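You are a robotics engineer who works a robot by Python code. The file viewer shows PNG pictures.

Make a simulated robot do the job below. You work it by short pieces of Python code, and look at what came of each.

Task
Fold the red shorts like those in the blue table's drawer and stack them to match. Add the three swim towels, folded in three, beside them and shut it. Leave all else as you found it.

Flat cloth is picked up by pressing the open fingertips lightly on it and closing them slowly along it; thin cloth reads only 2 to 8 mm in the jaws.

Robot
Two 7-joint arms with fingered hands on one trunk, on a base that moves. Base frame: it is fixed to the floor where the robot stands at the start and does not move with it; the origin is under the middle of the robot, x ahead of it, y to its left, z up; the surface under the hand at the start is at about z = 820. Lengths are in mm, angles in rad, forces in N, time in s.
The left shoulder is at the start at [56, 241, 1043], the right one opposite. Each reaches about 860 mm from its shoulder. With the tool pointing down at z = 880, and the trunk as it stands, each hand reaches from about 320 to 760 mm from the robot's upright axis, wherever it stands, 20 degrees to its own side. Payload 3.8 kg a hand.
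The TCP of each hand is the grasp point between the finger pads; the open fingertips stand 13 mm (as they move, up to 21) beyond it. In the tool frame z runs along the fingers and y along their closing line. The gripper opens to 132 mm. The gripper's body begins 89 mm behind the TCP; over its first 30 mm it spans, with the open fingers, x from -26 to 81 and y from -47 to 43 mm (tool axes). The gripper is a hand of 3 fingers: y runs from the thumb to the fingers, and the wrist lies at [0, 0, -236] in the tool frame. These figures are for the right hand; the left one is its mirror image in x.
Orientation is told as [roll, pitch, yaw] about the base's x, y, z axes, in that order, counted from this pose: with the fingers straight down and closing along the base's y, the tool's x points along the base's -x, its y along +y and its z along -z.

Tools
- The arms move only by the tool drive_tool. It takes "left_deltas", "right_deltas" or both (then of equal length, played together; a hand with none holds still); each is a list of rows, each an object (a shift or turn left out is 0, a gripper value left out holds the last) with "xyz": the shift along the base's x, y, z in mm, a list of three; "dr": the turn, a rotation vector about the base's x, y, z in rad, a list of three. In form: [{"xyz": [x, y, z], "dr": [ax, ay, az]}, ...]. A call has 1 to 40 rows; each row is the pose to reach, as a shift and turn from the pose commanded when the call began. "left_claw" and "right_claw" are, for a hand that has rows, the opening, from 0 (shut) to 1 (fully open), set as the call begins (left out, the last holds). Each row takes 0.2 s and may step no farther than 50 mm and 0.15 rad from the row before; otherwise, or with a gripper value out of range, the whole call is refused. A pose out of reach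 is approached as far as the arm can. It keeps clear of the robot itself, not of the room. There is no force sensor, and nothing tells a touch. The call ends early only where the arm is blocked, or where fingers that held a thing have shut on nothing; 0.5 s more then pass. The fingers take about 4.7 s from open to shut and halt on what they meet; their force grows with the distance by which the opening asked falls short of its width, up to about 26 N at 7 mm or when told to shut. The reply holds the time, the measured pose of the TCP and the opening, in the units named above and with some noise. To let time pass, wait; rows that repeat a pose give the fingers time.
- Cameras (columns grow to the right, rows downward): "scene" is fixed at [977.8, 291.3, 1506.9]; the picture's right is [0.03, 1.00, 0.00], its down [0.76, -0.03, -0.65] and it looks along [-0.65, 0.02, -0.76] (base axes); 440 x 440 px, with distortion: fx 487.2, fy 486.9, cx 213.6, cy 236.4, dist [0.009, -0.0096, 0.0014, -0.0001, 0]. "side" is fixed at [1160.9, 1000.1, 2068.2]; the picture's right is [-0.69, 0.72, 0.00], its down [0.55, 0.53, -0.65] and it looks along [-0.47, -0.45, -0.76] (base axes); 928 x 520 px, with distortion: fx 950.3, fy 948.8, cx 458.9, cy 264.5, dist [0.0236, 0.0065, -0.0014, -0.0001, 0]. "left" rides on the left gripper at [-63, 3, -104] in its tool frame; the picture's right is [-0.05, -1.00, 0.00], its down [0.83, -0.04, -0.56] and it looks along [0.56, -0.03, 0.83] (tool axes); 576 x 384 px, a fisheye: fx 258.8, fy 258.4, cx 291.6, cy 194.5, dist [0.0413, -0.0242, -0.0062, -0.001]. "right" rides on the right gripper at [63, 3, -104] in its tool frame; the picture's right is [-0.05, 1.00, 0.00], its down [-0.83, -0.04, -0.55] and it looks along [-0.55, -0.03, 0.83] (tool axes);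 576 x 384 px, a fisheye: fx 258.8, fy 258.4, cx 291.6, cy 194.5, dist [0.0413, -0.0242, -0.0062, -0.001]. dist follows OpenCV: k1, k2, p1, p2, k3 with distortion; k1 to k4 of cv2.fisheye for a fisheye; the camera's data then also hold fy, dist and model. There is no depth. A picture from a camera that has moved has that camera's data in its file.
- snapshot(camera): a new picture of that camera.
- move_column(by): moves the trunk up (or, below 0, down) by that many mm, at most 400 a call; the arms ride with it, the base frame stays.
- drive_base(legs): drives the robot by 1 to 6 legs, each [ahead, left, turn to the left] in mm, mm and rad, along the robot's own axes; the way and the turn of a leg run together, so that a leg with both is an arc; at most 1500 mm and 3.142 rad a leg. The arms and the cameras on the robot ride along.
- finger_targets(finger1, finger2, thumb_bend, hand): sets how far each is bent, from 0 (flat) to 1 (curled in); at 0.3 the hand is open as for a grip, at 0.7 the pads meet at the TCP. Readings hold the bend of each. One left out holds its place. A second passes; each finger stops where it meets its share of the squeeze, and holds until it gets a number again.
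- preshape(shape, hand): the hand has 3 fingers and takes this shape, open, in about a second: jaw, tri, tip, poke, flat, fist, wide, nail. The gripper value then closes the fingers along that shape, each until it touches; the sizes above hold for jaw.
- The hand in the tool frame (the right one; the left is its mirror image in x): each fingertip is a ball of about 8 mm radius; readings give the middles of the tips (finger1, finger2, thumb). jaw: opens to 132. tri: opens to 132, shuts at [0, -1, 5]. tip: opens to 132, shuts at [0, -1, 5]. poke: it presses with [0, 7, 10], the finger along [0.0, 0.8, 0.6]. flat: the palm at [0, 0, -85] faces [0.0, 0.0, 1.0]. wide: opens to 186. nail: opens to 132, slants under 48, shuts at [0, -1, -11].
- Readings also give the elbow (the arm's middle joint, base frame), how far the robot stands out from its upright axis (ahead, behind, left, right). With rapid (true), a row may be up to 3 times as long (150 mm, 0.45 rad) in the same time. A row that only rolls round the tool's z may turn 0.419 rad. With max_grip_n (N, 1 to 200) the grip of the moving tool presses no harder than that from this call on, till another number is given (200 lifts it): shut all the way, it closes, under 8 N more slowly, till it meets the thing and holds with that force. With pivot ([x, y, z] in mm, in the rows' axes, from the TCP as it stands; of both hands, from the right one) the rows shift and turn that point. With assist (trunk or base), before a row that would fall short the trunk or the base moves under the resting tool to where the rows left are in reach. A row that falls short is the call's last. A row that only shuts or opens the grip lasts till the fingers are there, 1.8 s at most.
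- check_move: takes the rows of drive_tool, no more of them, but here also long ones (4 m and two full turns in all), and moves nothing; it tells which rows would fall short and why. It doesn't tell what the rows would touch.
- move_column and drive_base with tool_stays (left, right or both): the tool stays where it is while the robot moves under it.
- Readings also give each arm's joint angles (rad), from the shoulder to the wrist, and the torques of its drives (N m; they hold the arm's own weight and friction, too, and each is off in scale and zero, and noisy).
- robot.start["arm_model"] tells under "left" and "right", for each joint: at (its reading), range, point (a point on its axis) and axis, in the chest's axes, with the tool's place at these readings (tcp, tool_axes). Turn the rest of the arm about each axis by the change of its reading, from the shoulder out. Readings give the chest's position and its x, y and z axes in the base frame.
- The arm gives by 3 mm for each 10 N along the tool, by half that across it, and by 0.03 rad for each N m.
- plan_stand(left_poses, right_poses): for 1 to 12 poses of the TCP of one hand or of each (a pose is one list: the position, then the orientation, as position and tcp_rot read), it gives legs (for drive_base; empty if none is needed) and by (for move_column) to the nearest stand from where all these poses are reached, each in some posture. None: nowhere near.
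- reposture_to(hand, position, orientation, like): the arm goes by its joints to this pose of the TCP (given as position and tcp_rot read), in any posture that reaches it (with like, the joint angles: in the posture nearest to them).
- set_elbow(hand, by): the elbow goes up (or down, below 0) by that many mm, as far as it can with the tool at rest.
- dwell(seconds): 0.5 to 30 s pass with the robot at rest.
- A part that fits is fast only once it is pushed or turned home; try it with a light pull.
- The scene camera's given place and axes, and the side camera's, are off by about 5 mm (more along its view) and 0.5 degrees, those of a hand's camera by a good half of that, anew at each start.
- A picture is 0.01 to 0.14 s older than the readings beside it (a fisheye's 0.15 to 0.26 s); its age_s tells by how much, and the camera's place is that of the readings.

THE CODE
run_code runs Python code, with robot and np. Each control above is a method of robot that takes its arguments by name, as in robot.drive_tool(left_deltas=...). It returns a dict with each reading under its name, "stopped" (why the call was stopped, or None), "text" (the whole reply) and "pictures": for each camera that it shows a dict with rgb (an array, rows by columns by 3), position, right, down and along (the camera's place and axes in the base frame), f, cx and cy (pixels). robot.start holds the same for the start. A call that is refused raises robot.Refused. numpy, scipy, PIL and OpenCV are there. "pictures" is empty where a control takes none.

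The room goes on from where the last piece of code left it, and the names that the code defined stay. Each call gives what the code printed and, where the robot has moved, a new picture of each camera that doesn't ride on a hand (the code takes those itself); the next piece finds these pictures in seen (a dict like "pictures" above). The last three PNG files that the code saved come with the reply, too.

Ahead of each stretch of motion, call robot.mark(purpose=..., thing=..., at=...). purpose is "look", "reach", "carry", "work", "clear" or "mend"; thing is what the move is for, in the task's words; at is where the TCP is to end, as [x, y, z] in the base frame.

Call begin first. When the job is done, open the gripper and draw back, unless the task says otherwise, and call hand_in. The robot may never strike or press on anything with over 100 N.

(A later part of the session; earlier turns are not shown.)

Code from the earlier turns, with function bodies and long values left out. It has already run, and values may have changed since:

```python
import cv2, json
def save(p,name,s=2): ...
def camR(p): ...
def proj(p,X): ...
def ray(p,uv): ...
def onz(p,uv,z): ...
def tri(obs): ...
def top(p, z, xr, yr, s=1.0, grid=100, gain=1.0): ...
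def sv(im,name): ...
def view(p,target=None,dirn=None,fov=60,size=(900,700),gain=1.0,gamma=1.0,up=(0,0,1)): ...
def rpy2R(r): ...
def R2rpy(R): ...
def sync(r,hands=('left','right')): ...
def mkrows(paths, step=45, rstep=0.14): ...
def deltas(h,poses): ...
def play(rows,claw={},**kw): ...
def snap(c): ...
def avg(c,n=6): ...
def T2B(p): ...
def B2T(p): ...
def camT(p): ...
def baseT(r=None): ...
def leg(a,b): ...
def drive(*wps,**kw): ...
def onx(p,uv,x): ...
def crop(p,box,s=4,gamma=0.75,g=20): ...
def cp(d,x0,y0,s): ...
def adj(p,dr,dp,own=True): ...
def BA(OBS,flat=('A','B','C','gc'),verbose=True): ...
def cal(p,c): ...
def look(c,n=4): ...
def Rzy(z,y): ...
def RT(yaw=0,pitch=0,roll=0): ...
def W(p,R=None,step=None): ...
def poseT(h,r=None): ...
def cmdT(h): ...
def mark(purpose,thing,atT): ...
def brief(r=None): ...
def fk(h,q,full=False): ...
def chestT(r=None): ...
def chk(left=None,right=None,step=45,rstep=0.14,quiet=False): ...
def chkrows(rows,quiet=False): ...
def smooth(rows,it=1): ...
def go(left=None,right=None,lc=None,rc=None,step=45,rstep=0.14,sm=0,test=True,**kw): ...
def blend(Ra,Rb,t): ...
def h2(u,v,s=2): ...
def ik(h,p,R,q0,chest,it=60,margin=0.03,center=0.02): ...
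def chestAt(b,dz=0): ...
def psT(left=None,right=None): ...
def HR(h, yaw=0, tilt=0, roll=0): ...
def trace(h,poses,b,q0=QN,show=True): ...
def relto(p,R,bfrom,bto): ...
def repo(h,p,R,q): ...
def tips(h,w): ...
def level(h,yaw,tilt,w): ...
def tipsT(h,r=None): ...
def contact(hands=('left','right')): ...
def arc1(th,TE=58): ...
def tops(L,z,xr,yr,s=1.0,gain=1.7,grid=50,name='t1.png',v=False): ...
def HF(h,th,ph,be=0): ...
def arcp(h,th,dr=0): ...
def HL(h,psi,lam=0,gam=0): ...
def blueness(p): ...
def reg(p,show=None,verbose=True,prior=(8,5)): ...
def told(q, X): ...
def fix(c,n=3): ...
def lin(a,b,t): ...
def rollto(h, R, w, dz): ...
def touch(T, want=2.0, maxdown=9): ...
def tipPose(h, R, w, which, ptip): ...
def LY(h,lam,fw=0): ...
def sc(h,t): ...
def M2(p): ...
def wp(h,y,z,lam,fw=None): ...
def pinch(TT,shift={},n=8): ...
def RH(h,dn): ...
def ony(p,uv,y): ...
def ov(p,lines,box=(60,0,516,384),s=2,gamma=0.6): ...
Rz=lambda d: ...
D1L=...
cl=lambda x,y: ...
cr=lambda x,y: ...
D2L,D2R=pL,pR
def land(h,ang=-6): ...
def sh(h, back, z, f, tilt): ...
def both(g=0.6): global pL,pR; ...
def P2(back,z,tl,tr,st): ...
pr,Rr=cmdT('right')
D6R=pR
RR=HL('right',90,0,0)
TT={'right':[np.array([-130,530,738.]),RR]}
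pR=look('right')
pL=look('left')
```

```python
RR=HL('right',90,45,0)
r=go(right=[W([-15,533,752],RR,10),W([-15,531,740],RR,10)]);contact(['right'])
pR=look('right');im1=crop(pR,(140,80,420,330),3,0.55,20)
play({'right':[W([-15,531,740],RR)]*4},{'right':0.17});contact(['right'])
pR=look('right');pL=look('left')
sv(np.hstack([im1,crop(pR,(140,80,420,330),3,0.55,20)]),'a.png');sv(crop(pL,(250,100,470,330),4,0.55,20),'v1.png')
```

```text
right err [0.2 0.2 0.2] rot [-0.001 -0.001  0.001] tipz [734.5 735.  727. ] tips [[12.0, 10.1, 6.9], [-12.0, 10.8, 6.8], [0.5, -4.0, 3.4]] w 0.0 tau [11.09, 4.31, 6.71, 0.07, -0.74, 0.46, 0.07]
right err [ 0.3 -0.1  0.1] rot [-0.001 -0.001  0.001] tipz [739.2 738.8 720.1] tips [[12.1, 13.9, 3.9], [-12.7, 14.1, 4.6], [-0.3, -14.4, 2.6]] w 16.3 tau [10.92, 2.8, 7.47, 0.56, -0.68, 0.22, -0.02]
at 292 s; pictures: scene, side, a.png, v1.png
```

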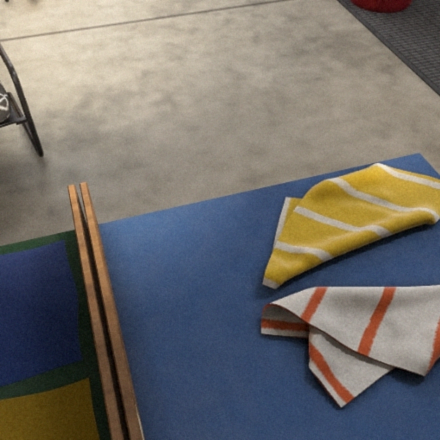

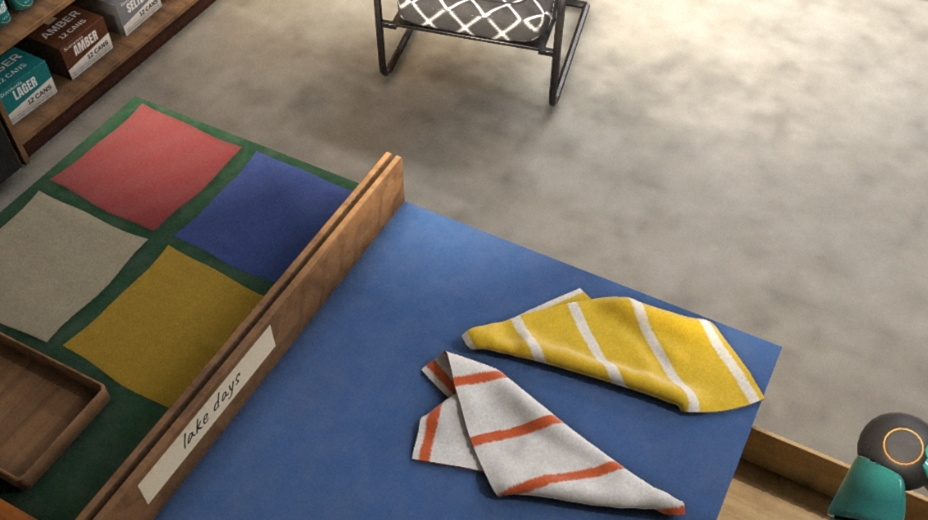

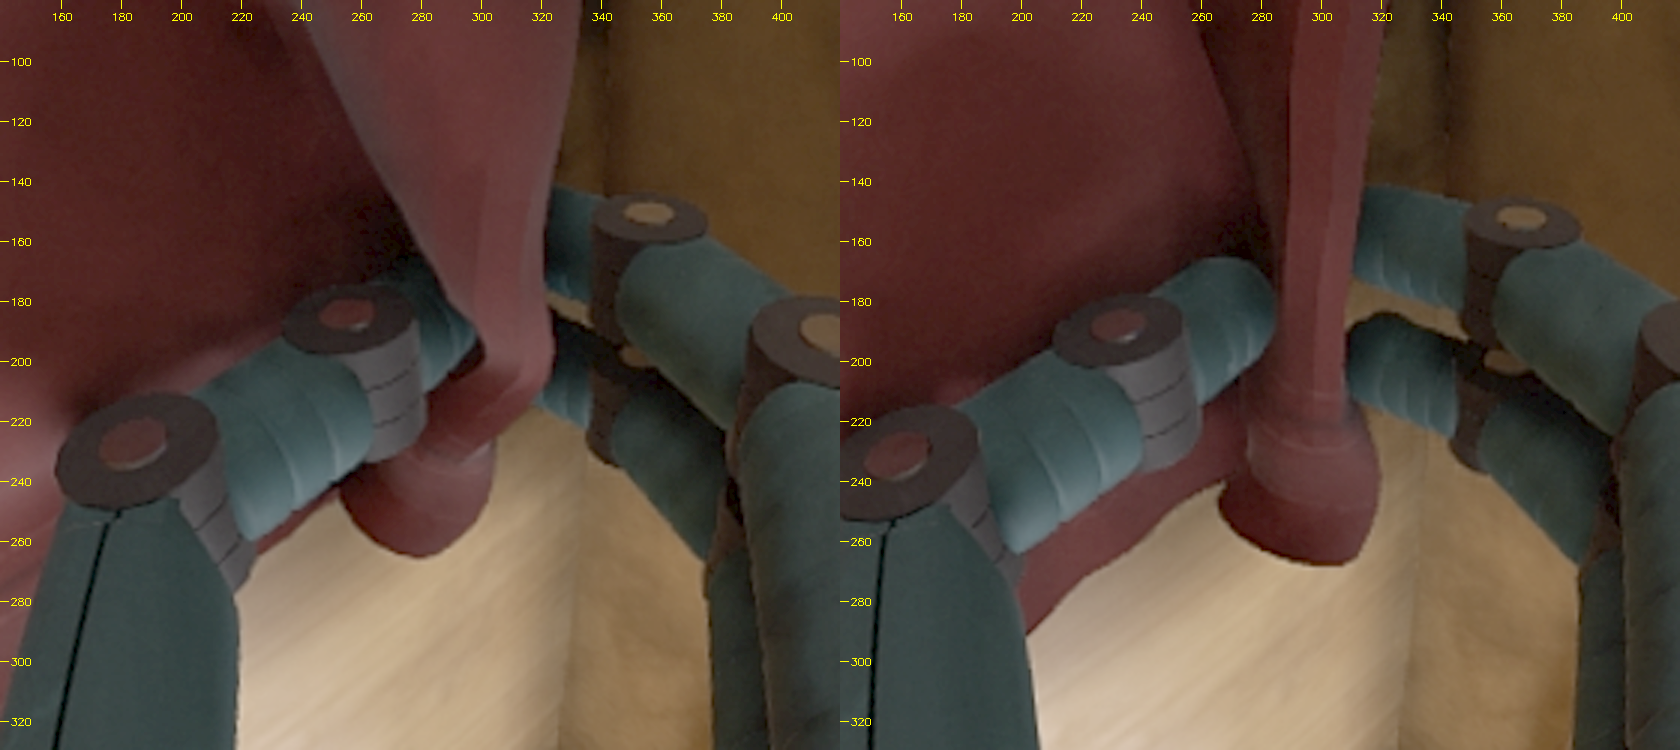

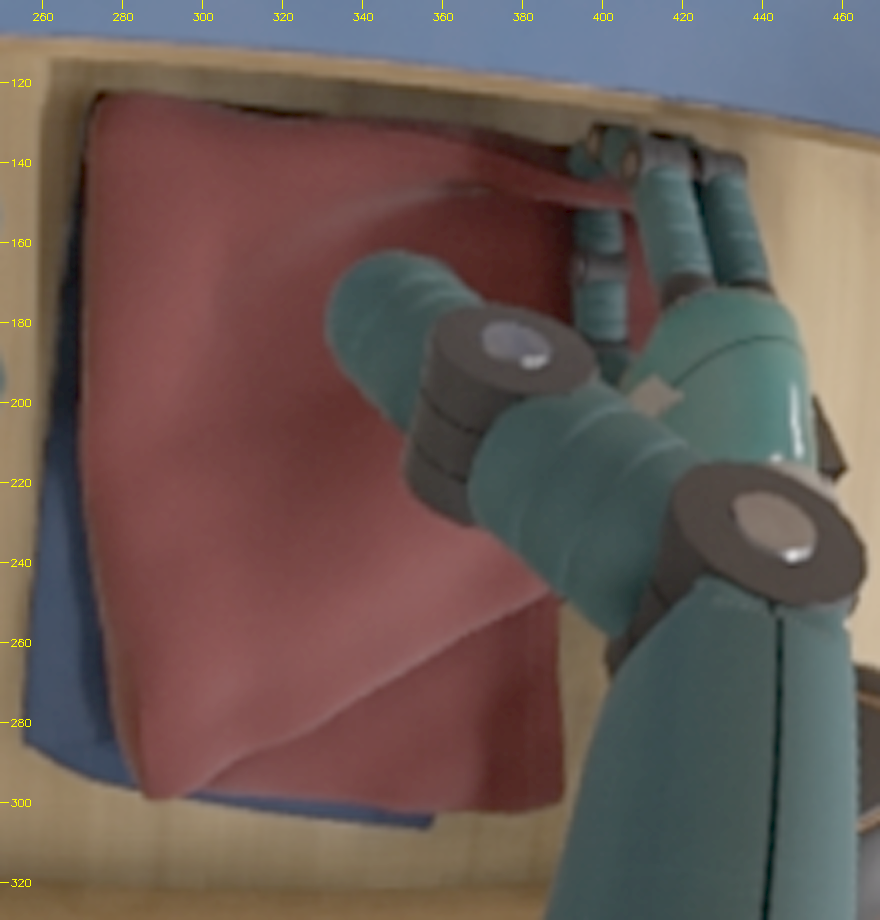

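```python
mark('clear','red shorts',[-120,440,900])
r=go(right=[W([-26,531,754],RR,9),W([-40,531,782],RR,12),W([-70,510,840],HL('right',70,35,0),35),W([-120,440,920],HR('right',10,32))],rc=0.17);brief();both(0.65)
tops([pL,pR],720,(-330,60),(420,780),s=2.1,gain=1.7)
```

```text
t 295.5 stopped None baseT [-5.71618e+02  5.54103e+02 -5.00000e-03] trunk [-342.0, 139.0] out [520.0, 280.0, 510.0, 500.0]
left [-79.  700.2 979.4] z [ 0.5  -0.   -0.87] y [0. 1. 0.] w 39.1 bend [0.58, 0.58, 0.59] q [2.592, 1.333, -1.639, 2.257, -1.595, 1.367, -0.091] elb [-274.  988. 1210.]
right [-119.6  439.6  919.9] z [ 0.52  0.09 -0.85] y [ 0.17 -0.99  0.  ] w 21.3 bend [0.63, 0.63, 0.64] q [2.037, 1.225, -1.129, 2.461, -1.85, 1.566, -0.033] elb [-230.  121. 1108.]
at 295 s; pictures: scene, side, a.png, t1.png
```

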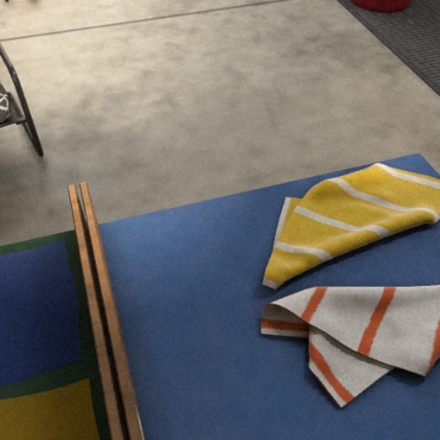

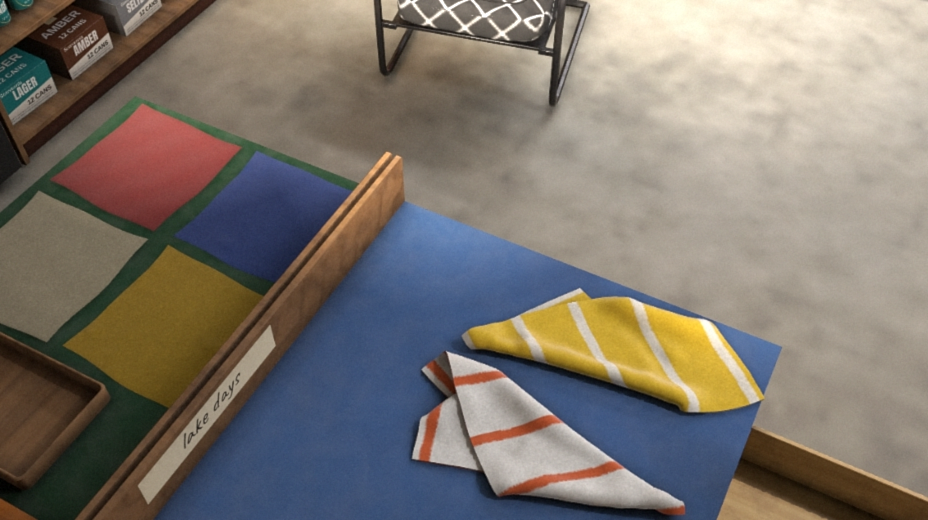

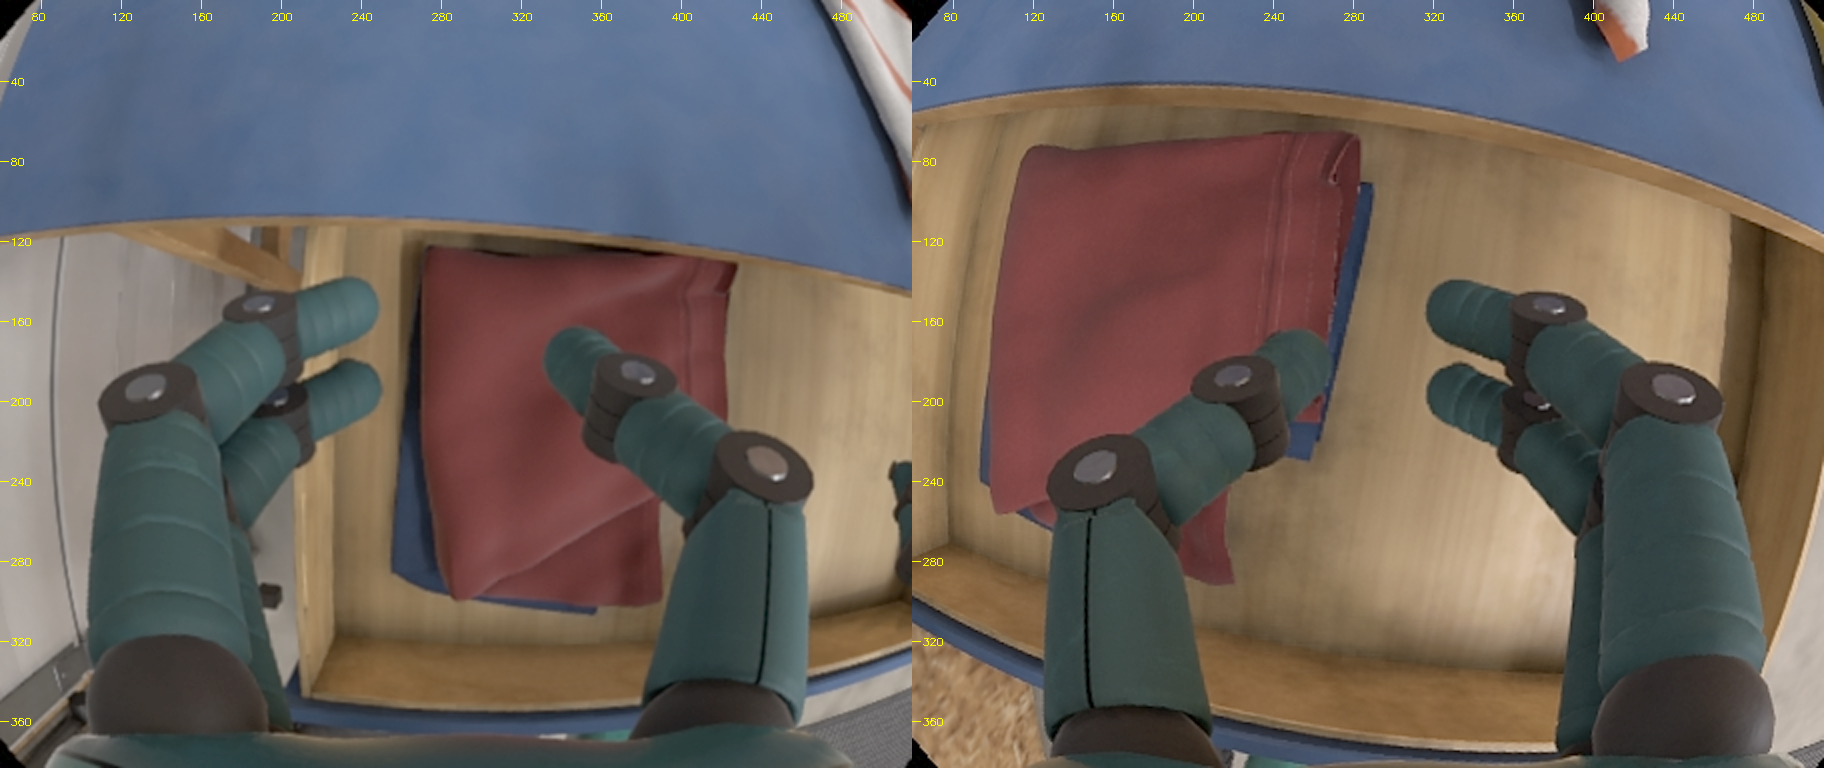

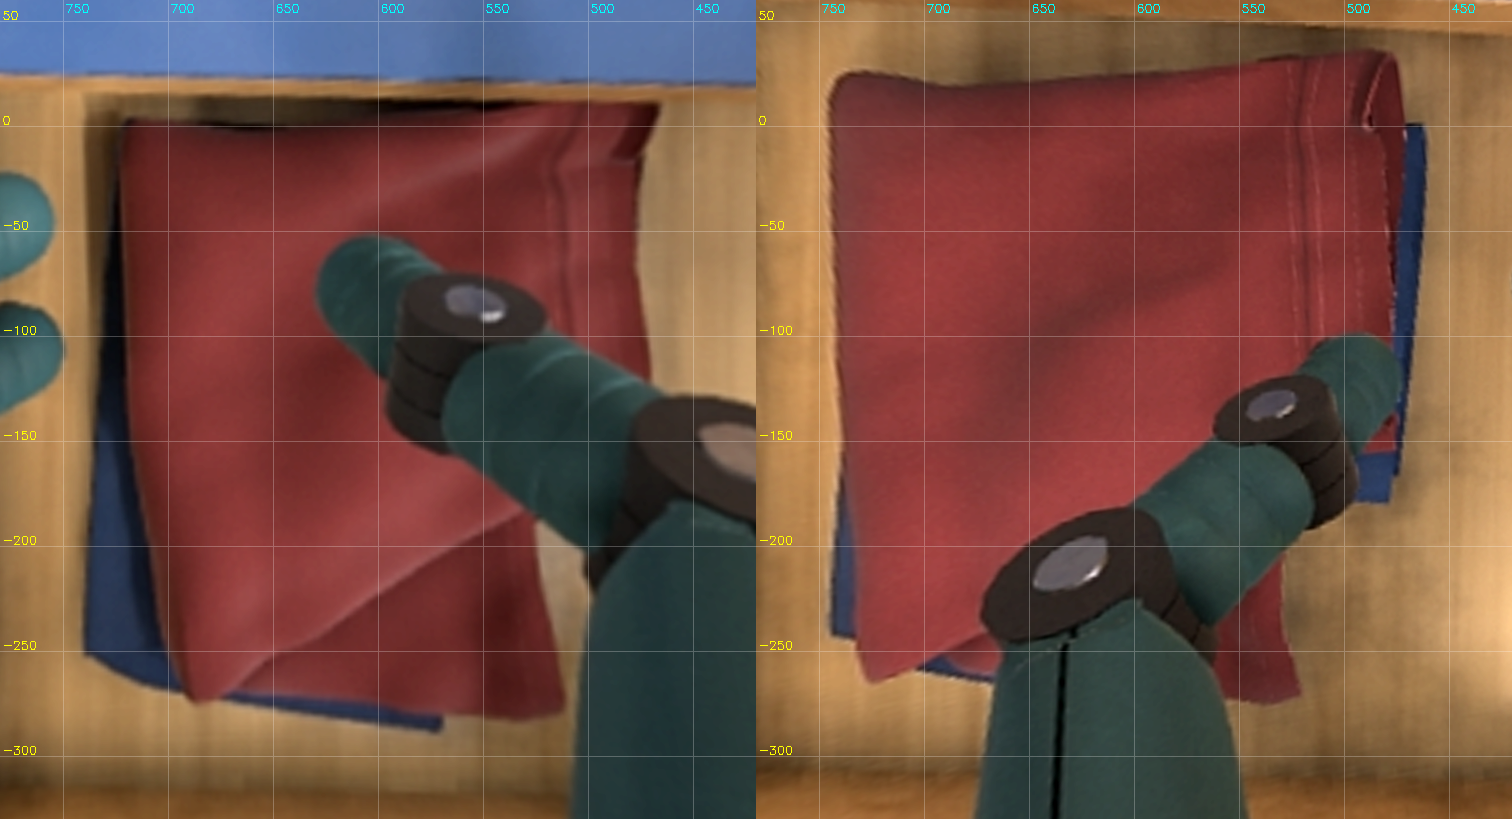

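```python
RL,zl=rollto('left',HR('left',5,0),42,-6)
TT={'left':[np.array([-232,691,705-zl.min()]),RL]}
mark('mend','red shorts',TT['left'][0])
Lw=[W([-170,695,860],HR('left',3,10)),W(TT['left'][0]+[0,0,40],RL),W(TT['left'][0],RL,14)]
if chk(left=Lw+[W(TT['left'][0]+[-5,22,5],RL)]):
    r=go(left=Lw,lc=42/132,sm=0);contact(['left']);both(0.6)
```

```text
11 rows: every row is in reach
left err [1.1 0.  0.9] rot [ 0.002 -0.003 -0.001] tipz [705.9 706.6 712.4] tips [[-12.7, 28.9, 5.0], [12.1, 29.6, 4.2], [-0.5, -30.1, 3.5]] w 43.0 tau [9.56, 2.67, 4.51, 1.16, -0.11, 0.09, 0.06]
at 298 s; pictures: scene, side, a.png
```

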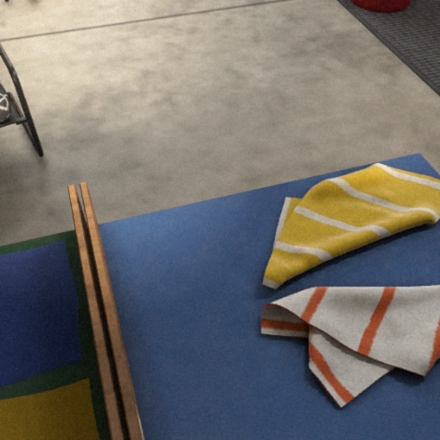

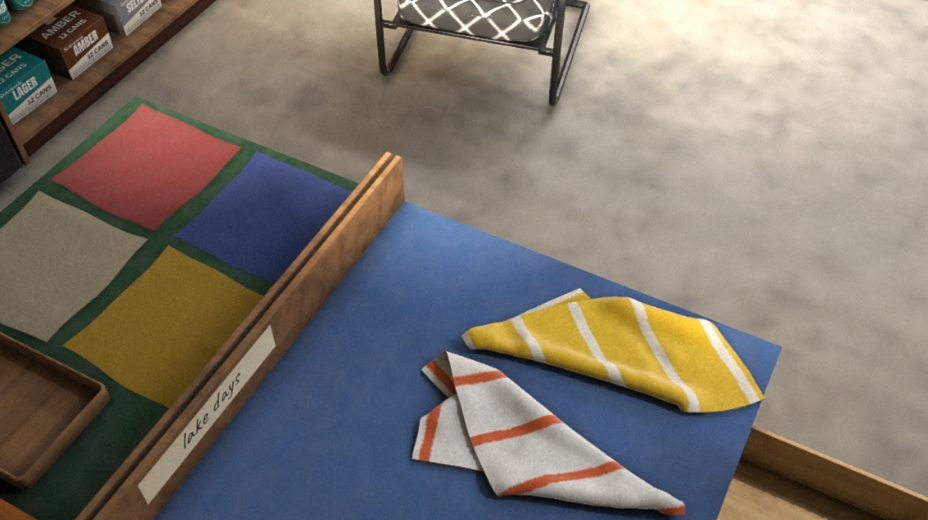

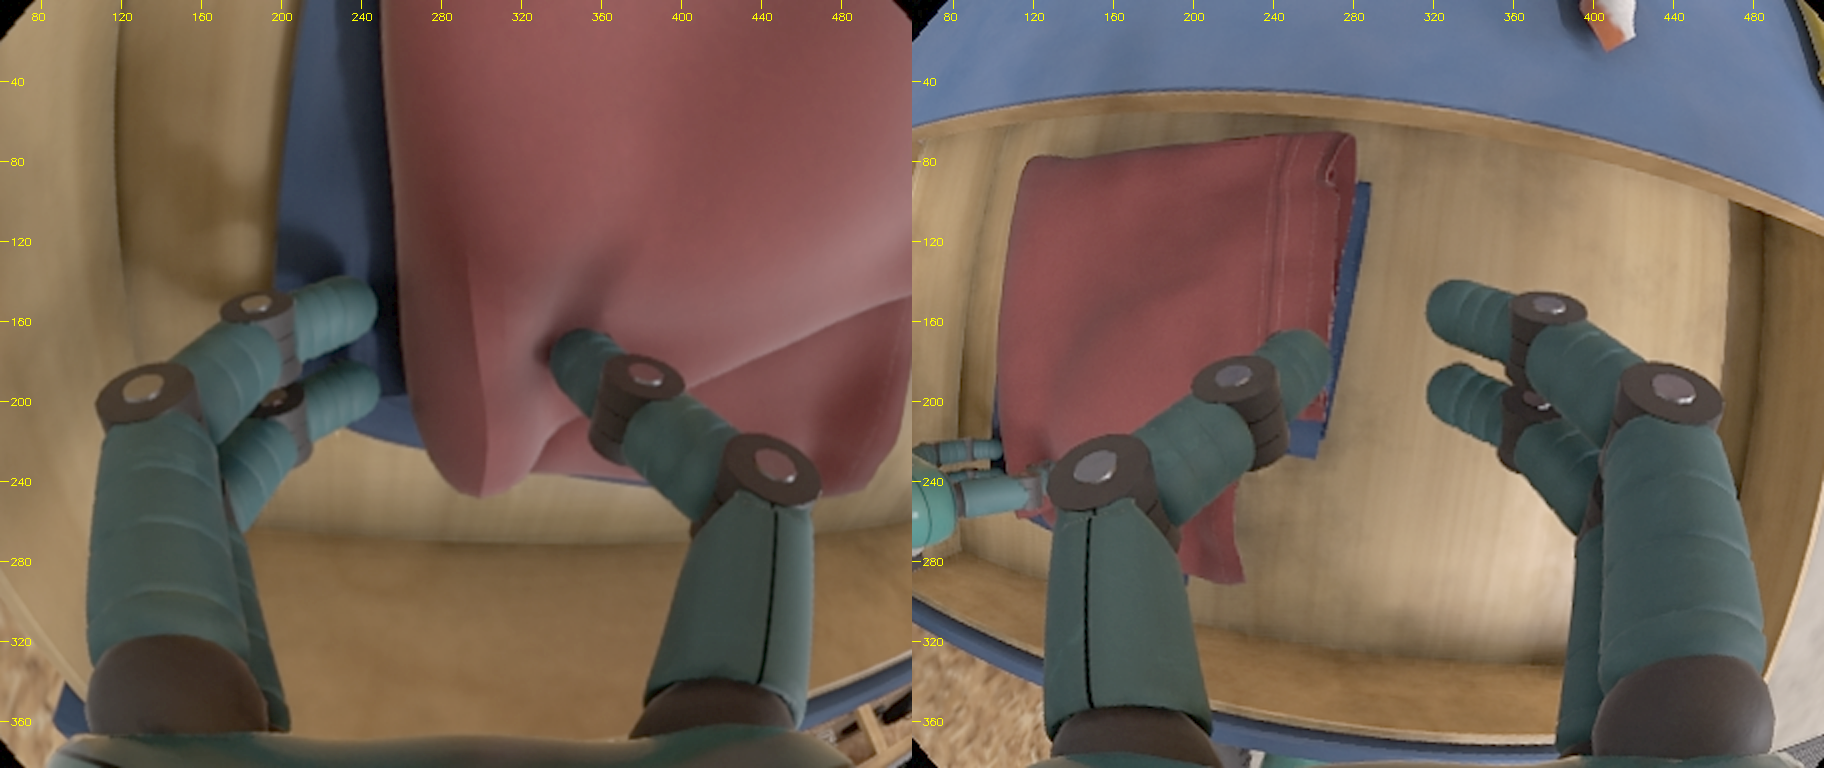

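```python
pinch(TT,{'left':[0,-12,0]},n=8);contact(['left'])
pl=cmdT('left')[0];R2=Rz(-9)@RL
mark('mend','red shorts',pl+[-6,32,4])
r=go(left=[W(pl+[-2,6,8],Rz(-2)@RL,8),W(pl+[-8,33,7],R2,9)]);contact(['left']);both(0.6)
tops([pR],720,(-330,60),(420,780),s=2.1,gain=1.7)
```

```text
left err [0.8 1.  0.9] rot [ 0.002 -0.003 -0.001] tipz [705.9 705.1 710.3] tips [[-11.7, 9.0, 6.7], [12.3, 8.1, 7.5], [0.5, -19.4, 4.7]] w 4.7 tau [9.94, 2.32, 4.27, 0.73, -0.12, -0.35, 0.01]
left err [ 1.3 -0.4 -0.3] rot [-0.007 -0.002  0.002] tipz [712.5 712.7 716.9] tips [[-12.1, 6.1, 6.1], [11.7, 4.9, 5.9], [0.0, -16.2, 3.7]] w 4.4 tau [9.01, 2.29, 3.73, 1.87, 0.19, 0.3, 0.02]
at 303 s; pictures: scene, side, a.png, t1.png
```

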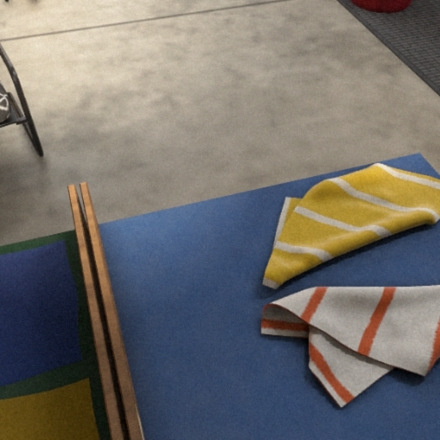

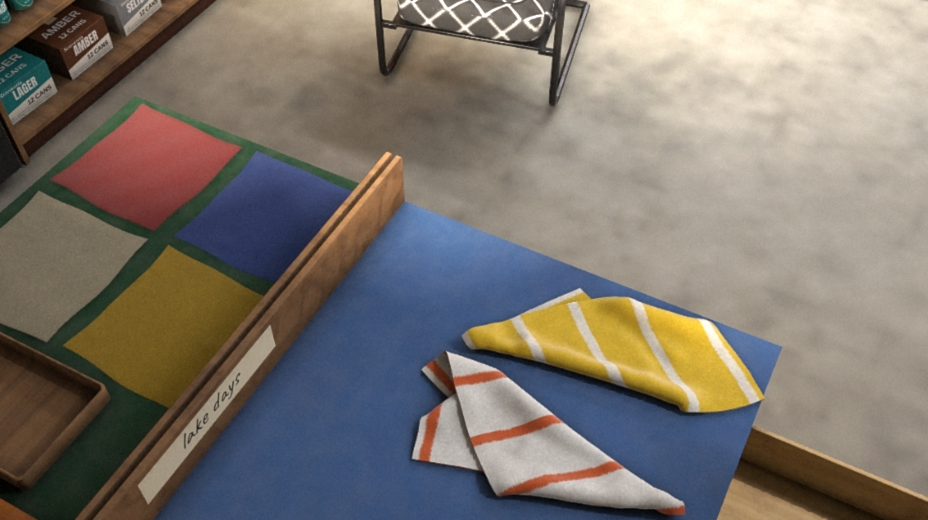

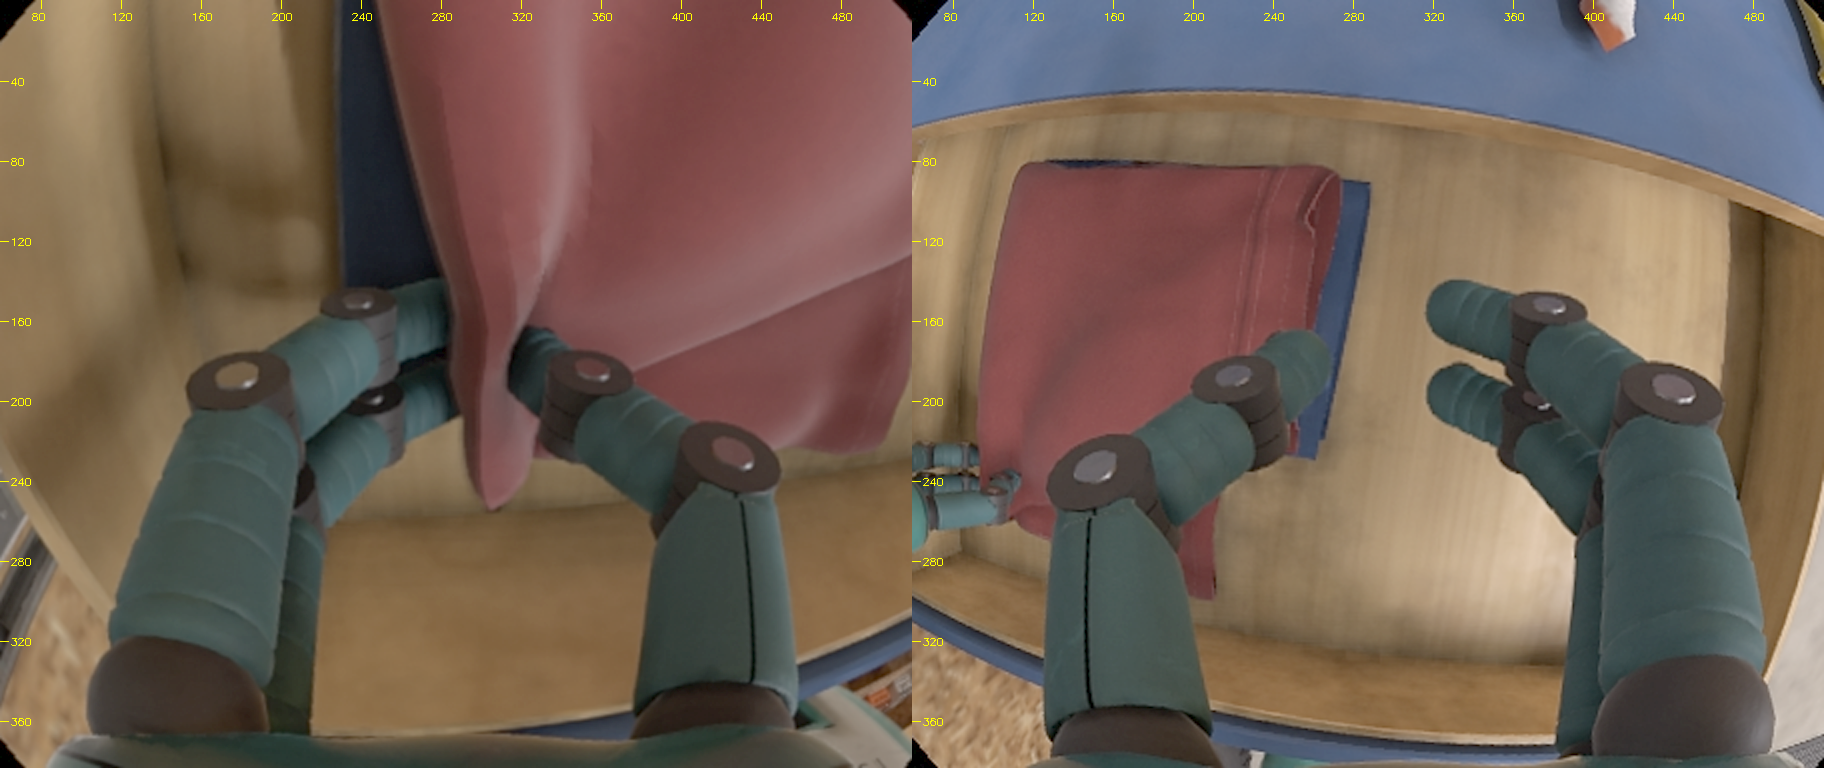

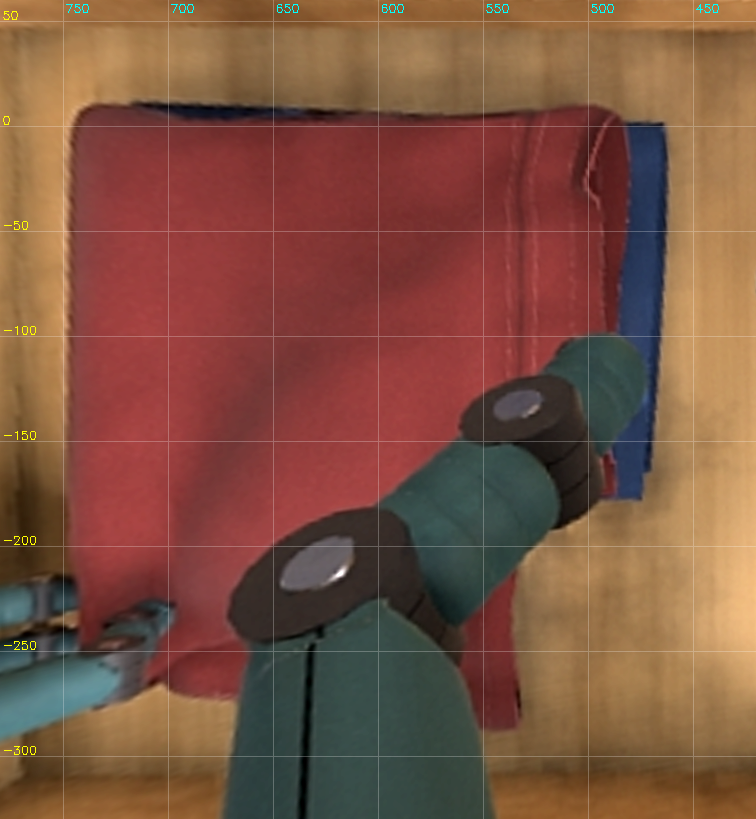

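```python
pl,Rl=cmdT('left')
mark('clear','red shorts',[-110,660,980])
play({'left':[W(pl+[0,2.5*(i+1),-1*(i+1)],Rl) for i in range(5)]},{'left':0.3})
r=go(left=[W(pl+[10,15,45],Rl,20),W([-160,690,860],HR('left',0,15)),W([-90,700,980],HR('left',0,30))],sm=1);brief();both(0.65)
tops([pL,pR],718,(-330,60),(420,780),s=2.1,gain=1.7)
```

```text
t 307.7 stopped None baseT [-5.71618e+02  5.54103e+02 -5.00000e-03] trunk [-342.0, 139.0] out [510.0, 280.0, 510.0, 500.0]
left [-89.5 700.1 979.2] z [ 0.49  0.   -0.87] y [0. 1. 0.] w 40.6 bend [0.58, 0.58, 0.58] q [2.615, 1.342, -1.646, 2.29, -1.581, 1.372, -0.066] elb [-277.  989. 1213.]
right [-119.2  439.9  919.7] z [ 0.52  0.09 -0.85] y [ 0.17 -0.98  0.  ] w 21.3 bend [0.63, 0.63, 0.64] q [2.058, 1.229, -1.148, 2.459, -1.845, 1.557, -0.035] elb [-230.  120. 1111.]
at 308 s; pictures: scene, side, a.png, t1.png
```

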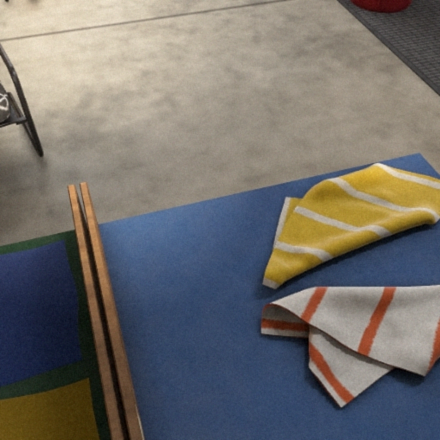

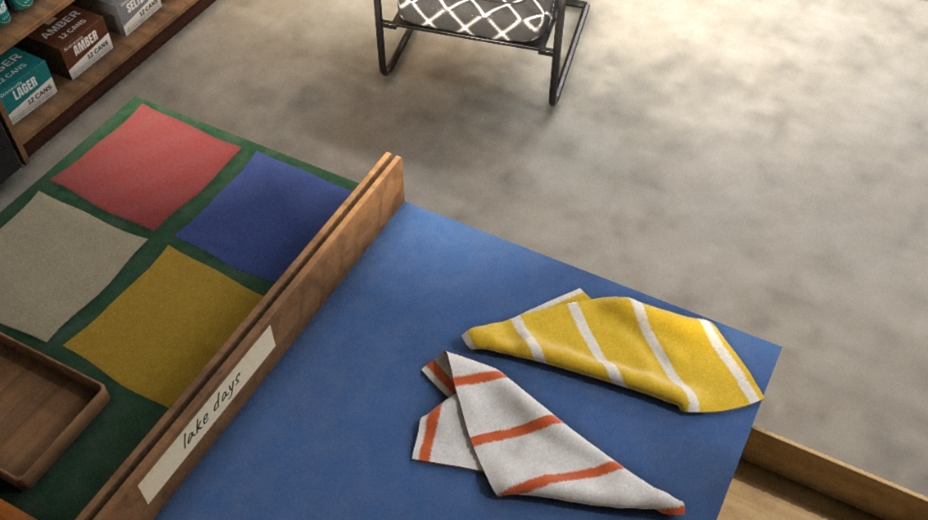

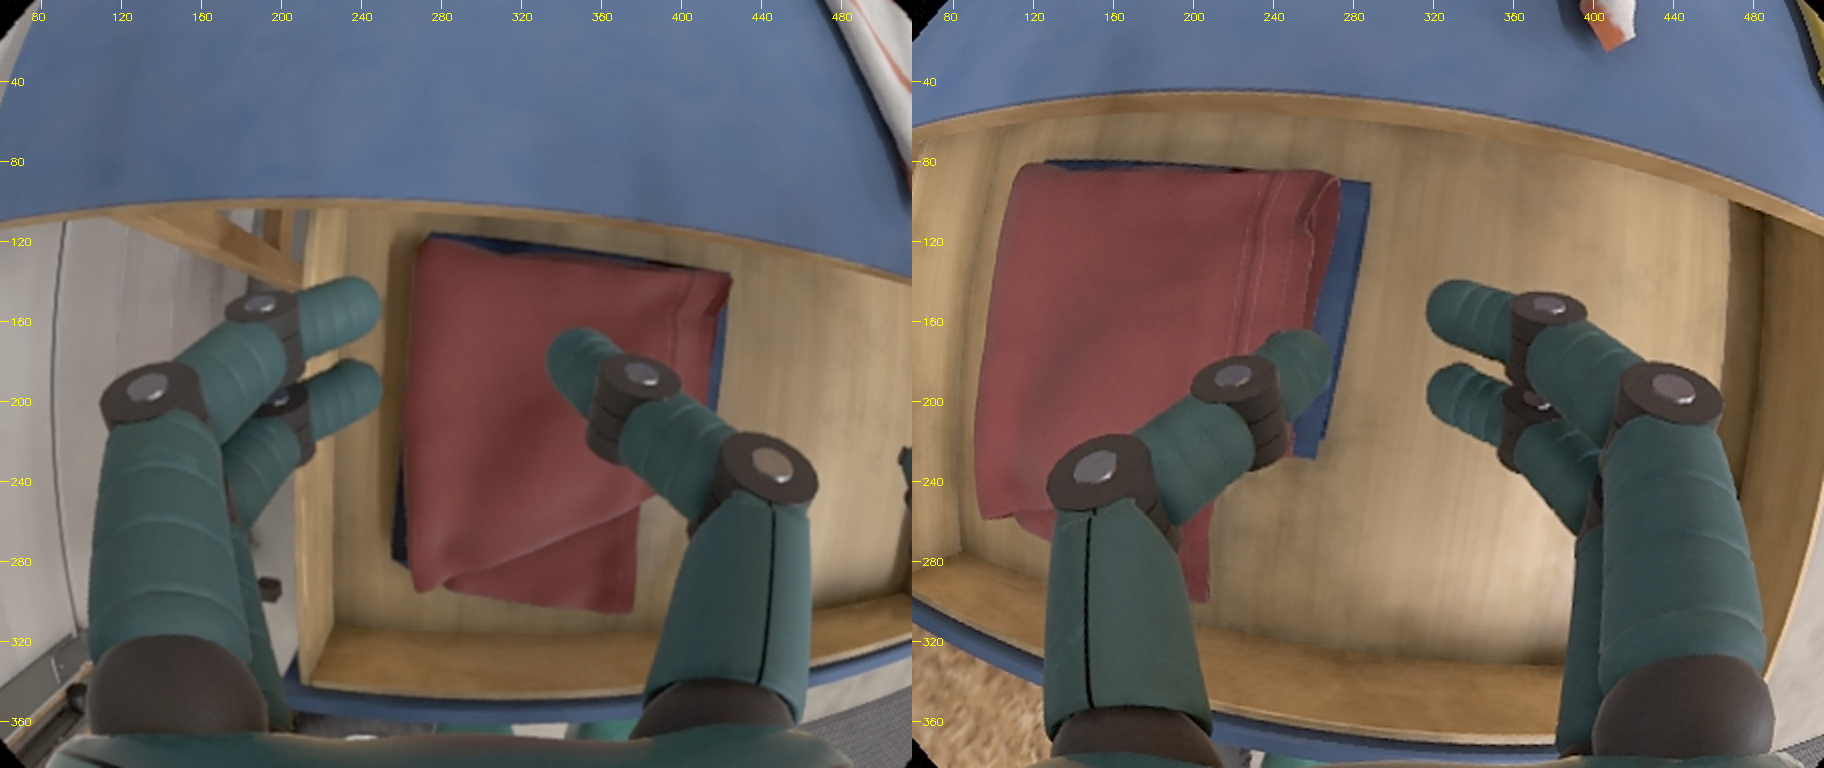

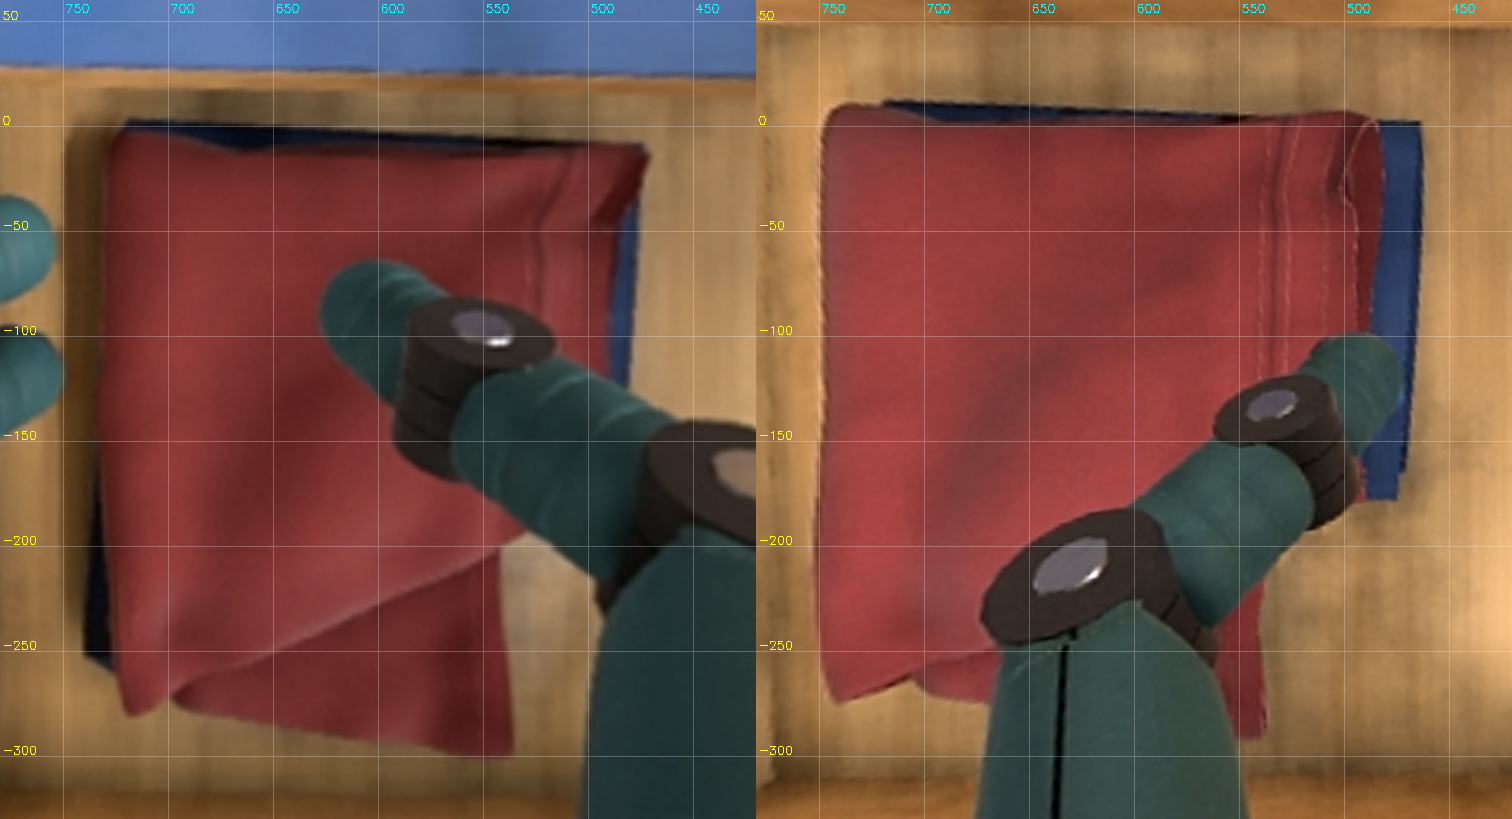

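```python
D7L,D7R=pL,pR
sv(np.hstack([crop(D1L,(90,100,170,180),8,0.7,10),crop(D2L,(210,260,290,340),8,0.7,10),crop(D7L,(180,300,260,380),8,0.7,10)]),'a.png')
```

```text
at 308 s; pictures: a.png
```

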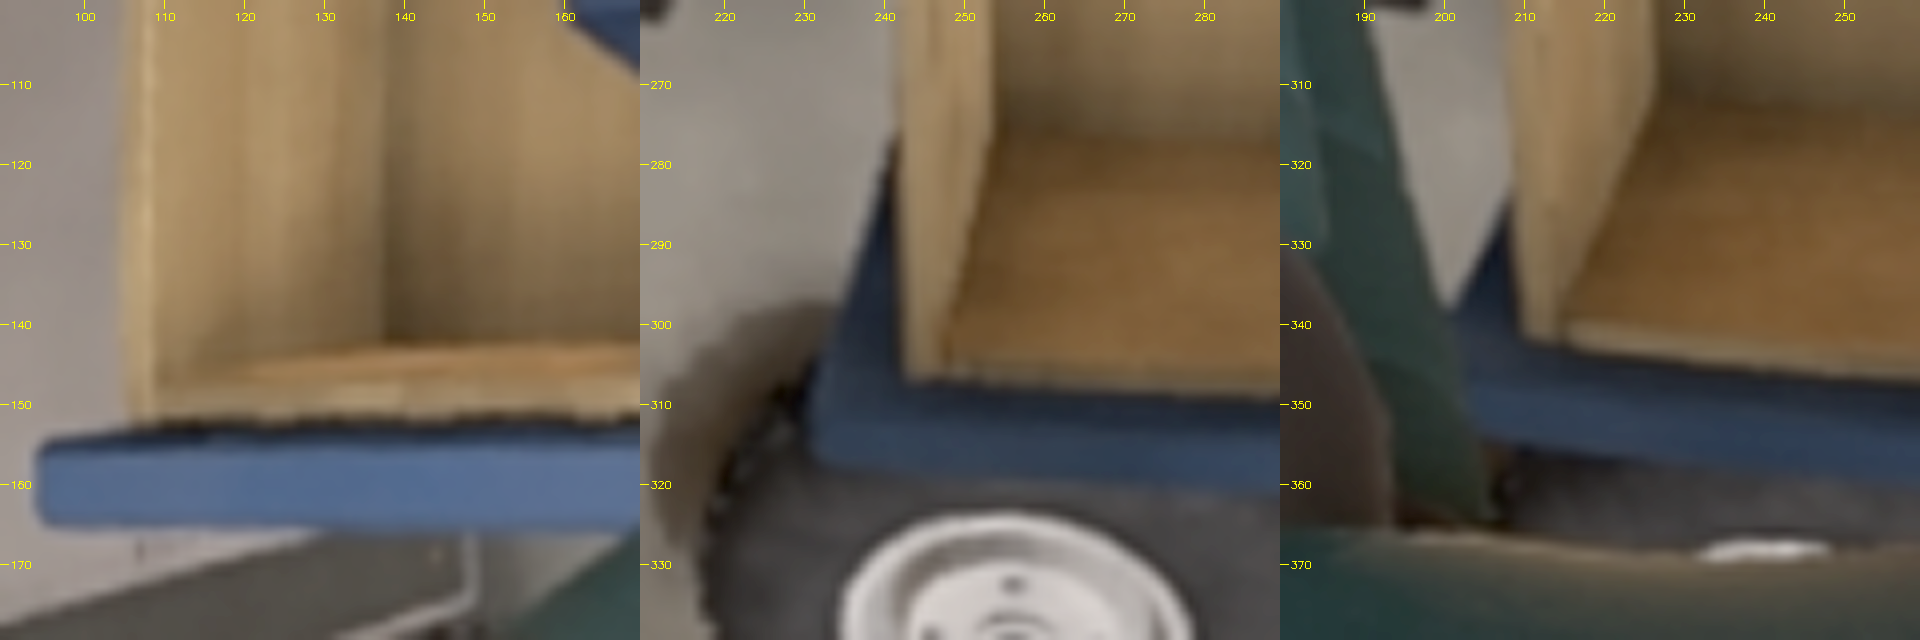

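```python
print('outer',tri([(D1L,(105.5,152.7)),(D2L,(242.7,306.7)),(D7L,(210,342))]))
print('inner',tri([(D1L,(109,148)),(D2L,(248,304)),(D7L,(215.3,339.5))]))
print('floor',tri([(D1L,(137.5,143)),(D2L,(253.5,276)),(D7L,(226.5,312))]))
print('panel',tri([(D1L,(94,165)),(D2L,(231,317))]))
```

```text
outer (array([-338.43338762,  802.13028029,  779.49087088]), [2.429160421600073, 2.088812311953709, 0.8204945365703545])
inner (array([-331.08457672,  792.9916798 ,  780.92610513]), [2.244352392560832, 1.8674441247214604, 0.7694003558750263])
floor (array([-329.6403508 ,  792.72441976,  695.09935871]), [3.336697708978615, 2.01945646280579, 1.3304857315060892])
panel (array([-356.30709779,  821.00881897,  788.1351325 ]), [1.93115039230677, 1.9311503923068576])
at 308 s; pictures: none, as the robot has not moved
```

```python
RL=HR('left',0,15);g=np.array([-175,797.5,764.])
mark('reach','drawer',g)
Lw=[W(g+[-5,-10,80],RL),W(g+[0,0,35],RL,30),W(g,RL,18)]
if chk(left=Lw+[W(g+[125,0,0],RL)]):
    r=go(left=Lw);contact(['left']);pL=look('left');im1=crop(pL,(140,60,440,320),3,0.6,40)
    sv(im1,'a.png')
```

```text
12 rows: left hand would fall short: row 5, 6 (row 5: joint 1, 4 at its end (1 is at the shoulder); short by 31.0 mm and 0.035 rad; another posture of the arm reaches the last pose)
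at 308 s; pictures: scene, side
```

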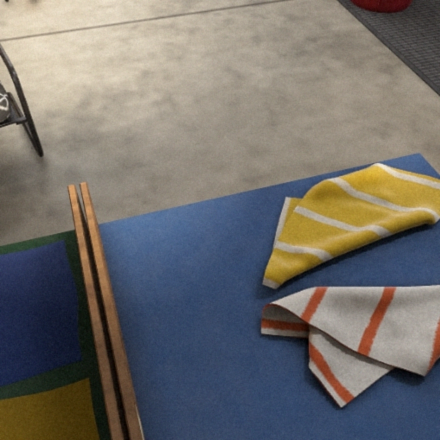

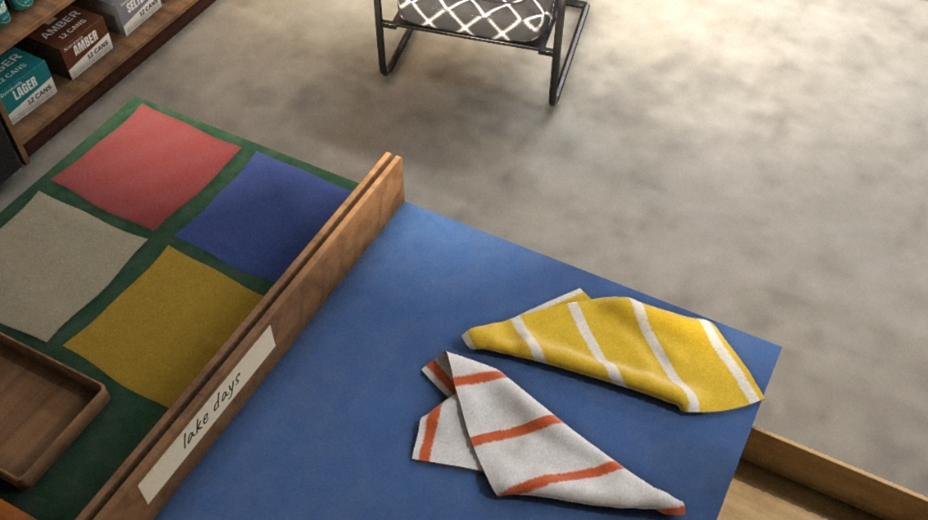

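```python
RL=HR('left',0,5);g=np.array([-165,797.5,764.])
Lw=[W([-140,780,860],RL),W(g+[5,0,35],RL,30),W(g,RL,18)]
if chk(left=Lw+[W(g+[125,0,0],RL)]):
    r=go(left=Lw);contact(['left']);pL=look('left');im1=crop(pL,(140,60,440,320),3,0.6,40)
    sv(im1,'a.png')
```

```text
12 rows: every row is in reach
left err [ 0.3  0.1 -0.9] rot [-0.003  0.002 -0.   ] tipz [750.7 749.8 752.1] tips [[-12.0, 28.0, 5.4], [12.3, 28.3, 4.2], [0.3, -28.3, 3.1]] w 40.6 tau [9.73, 2.05, 5.29, 0.09, -0.11, -0.01, 0.03]
at 310 s; pictures: scene, side, a.png
```

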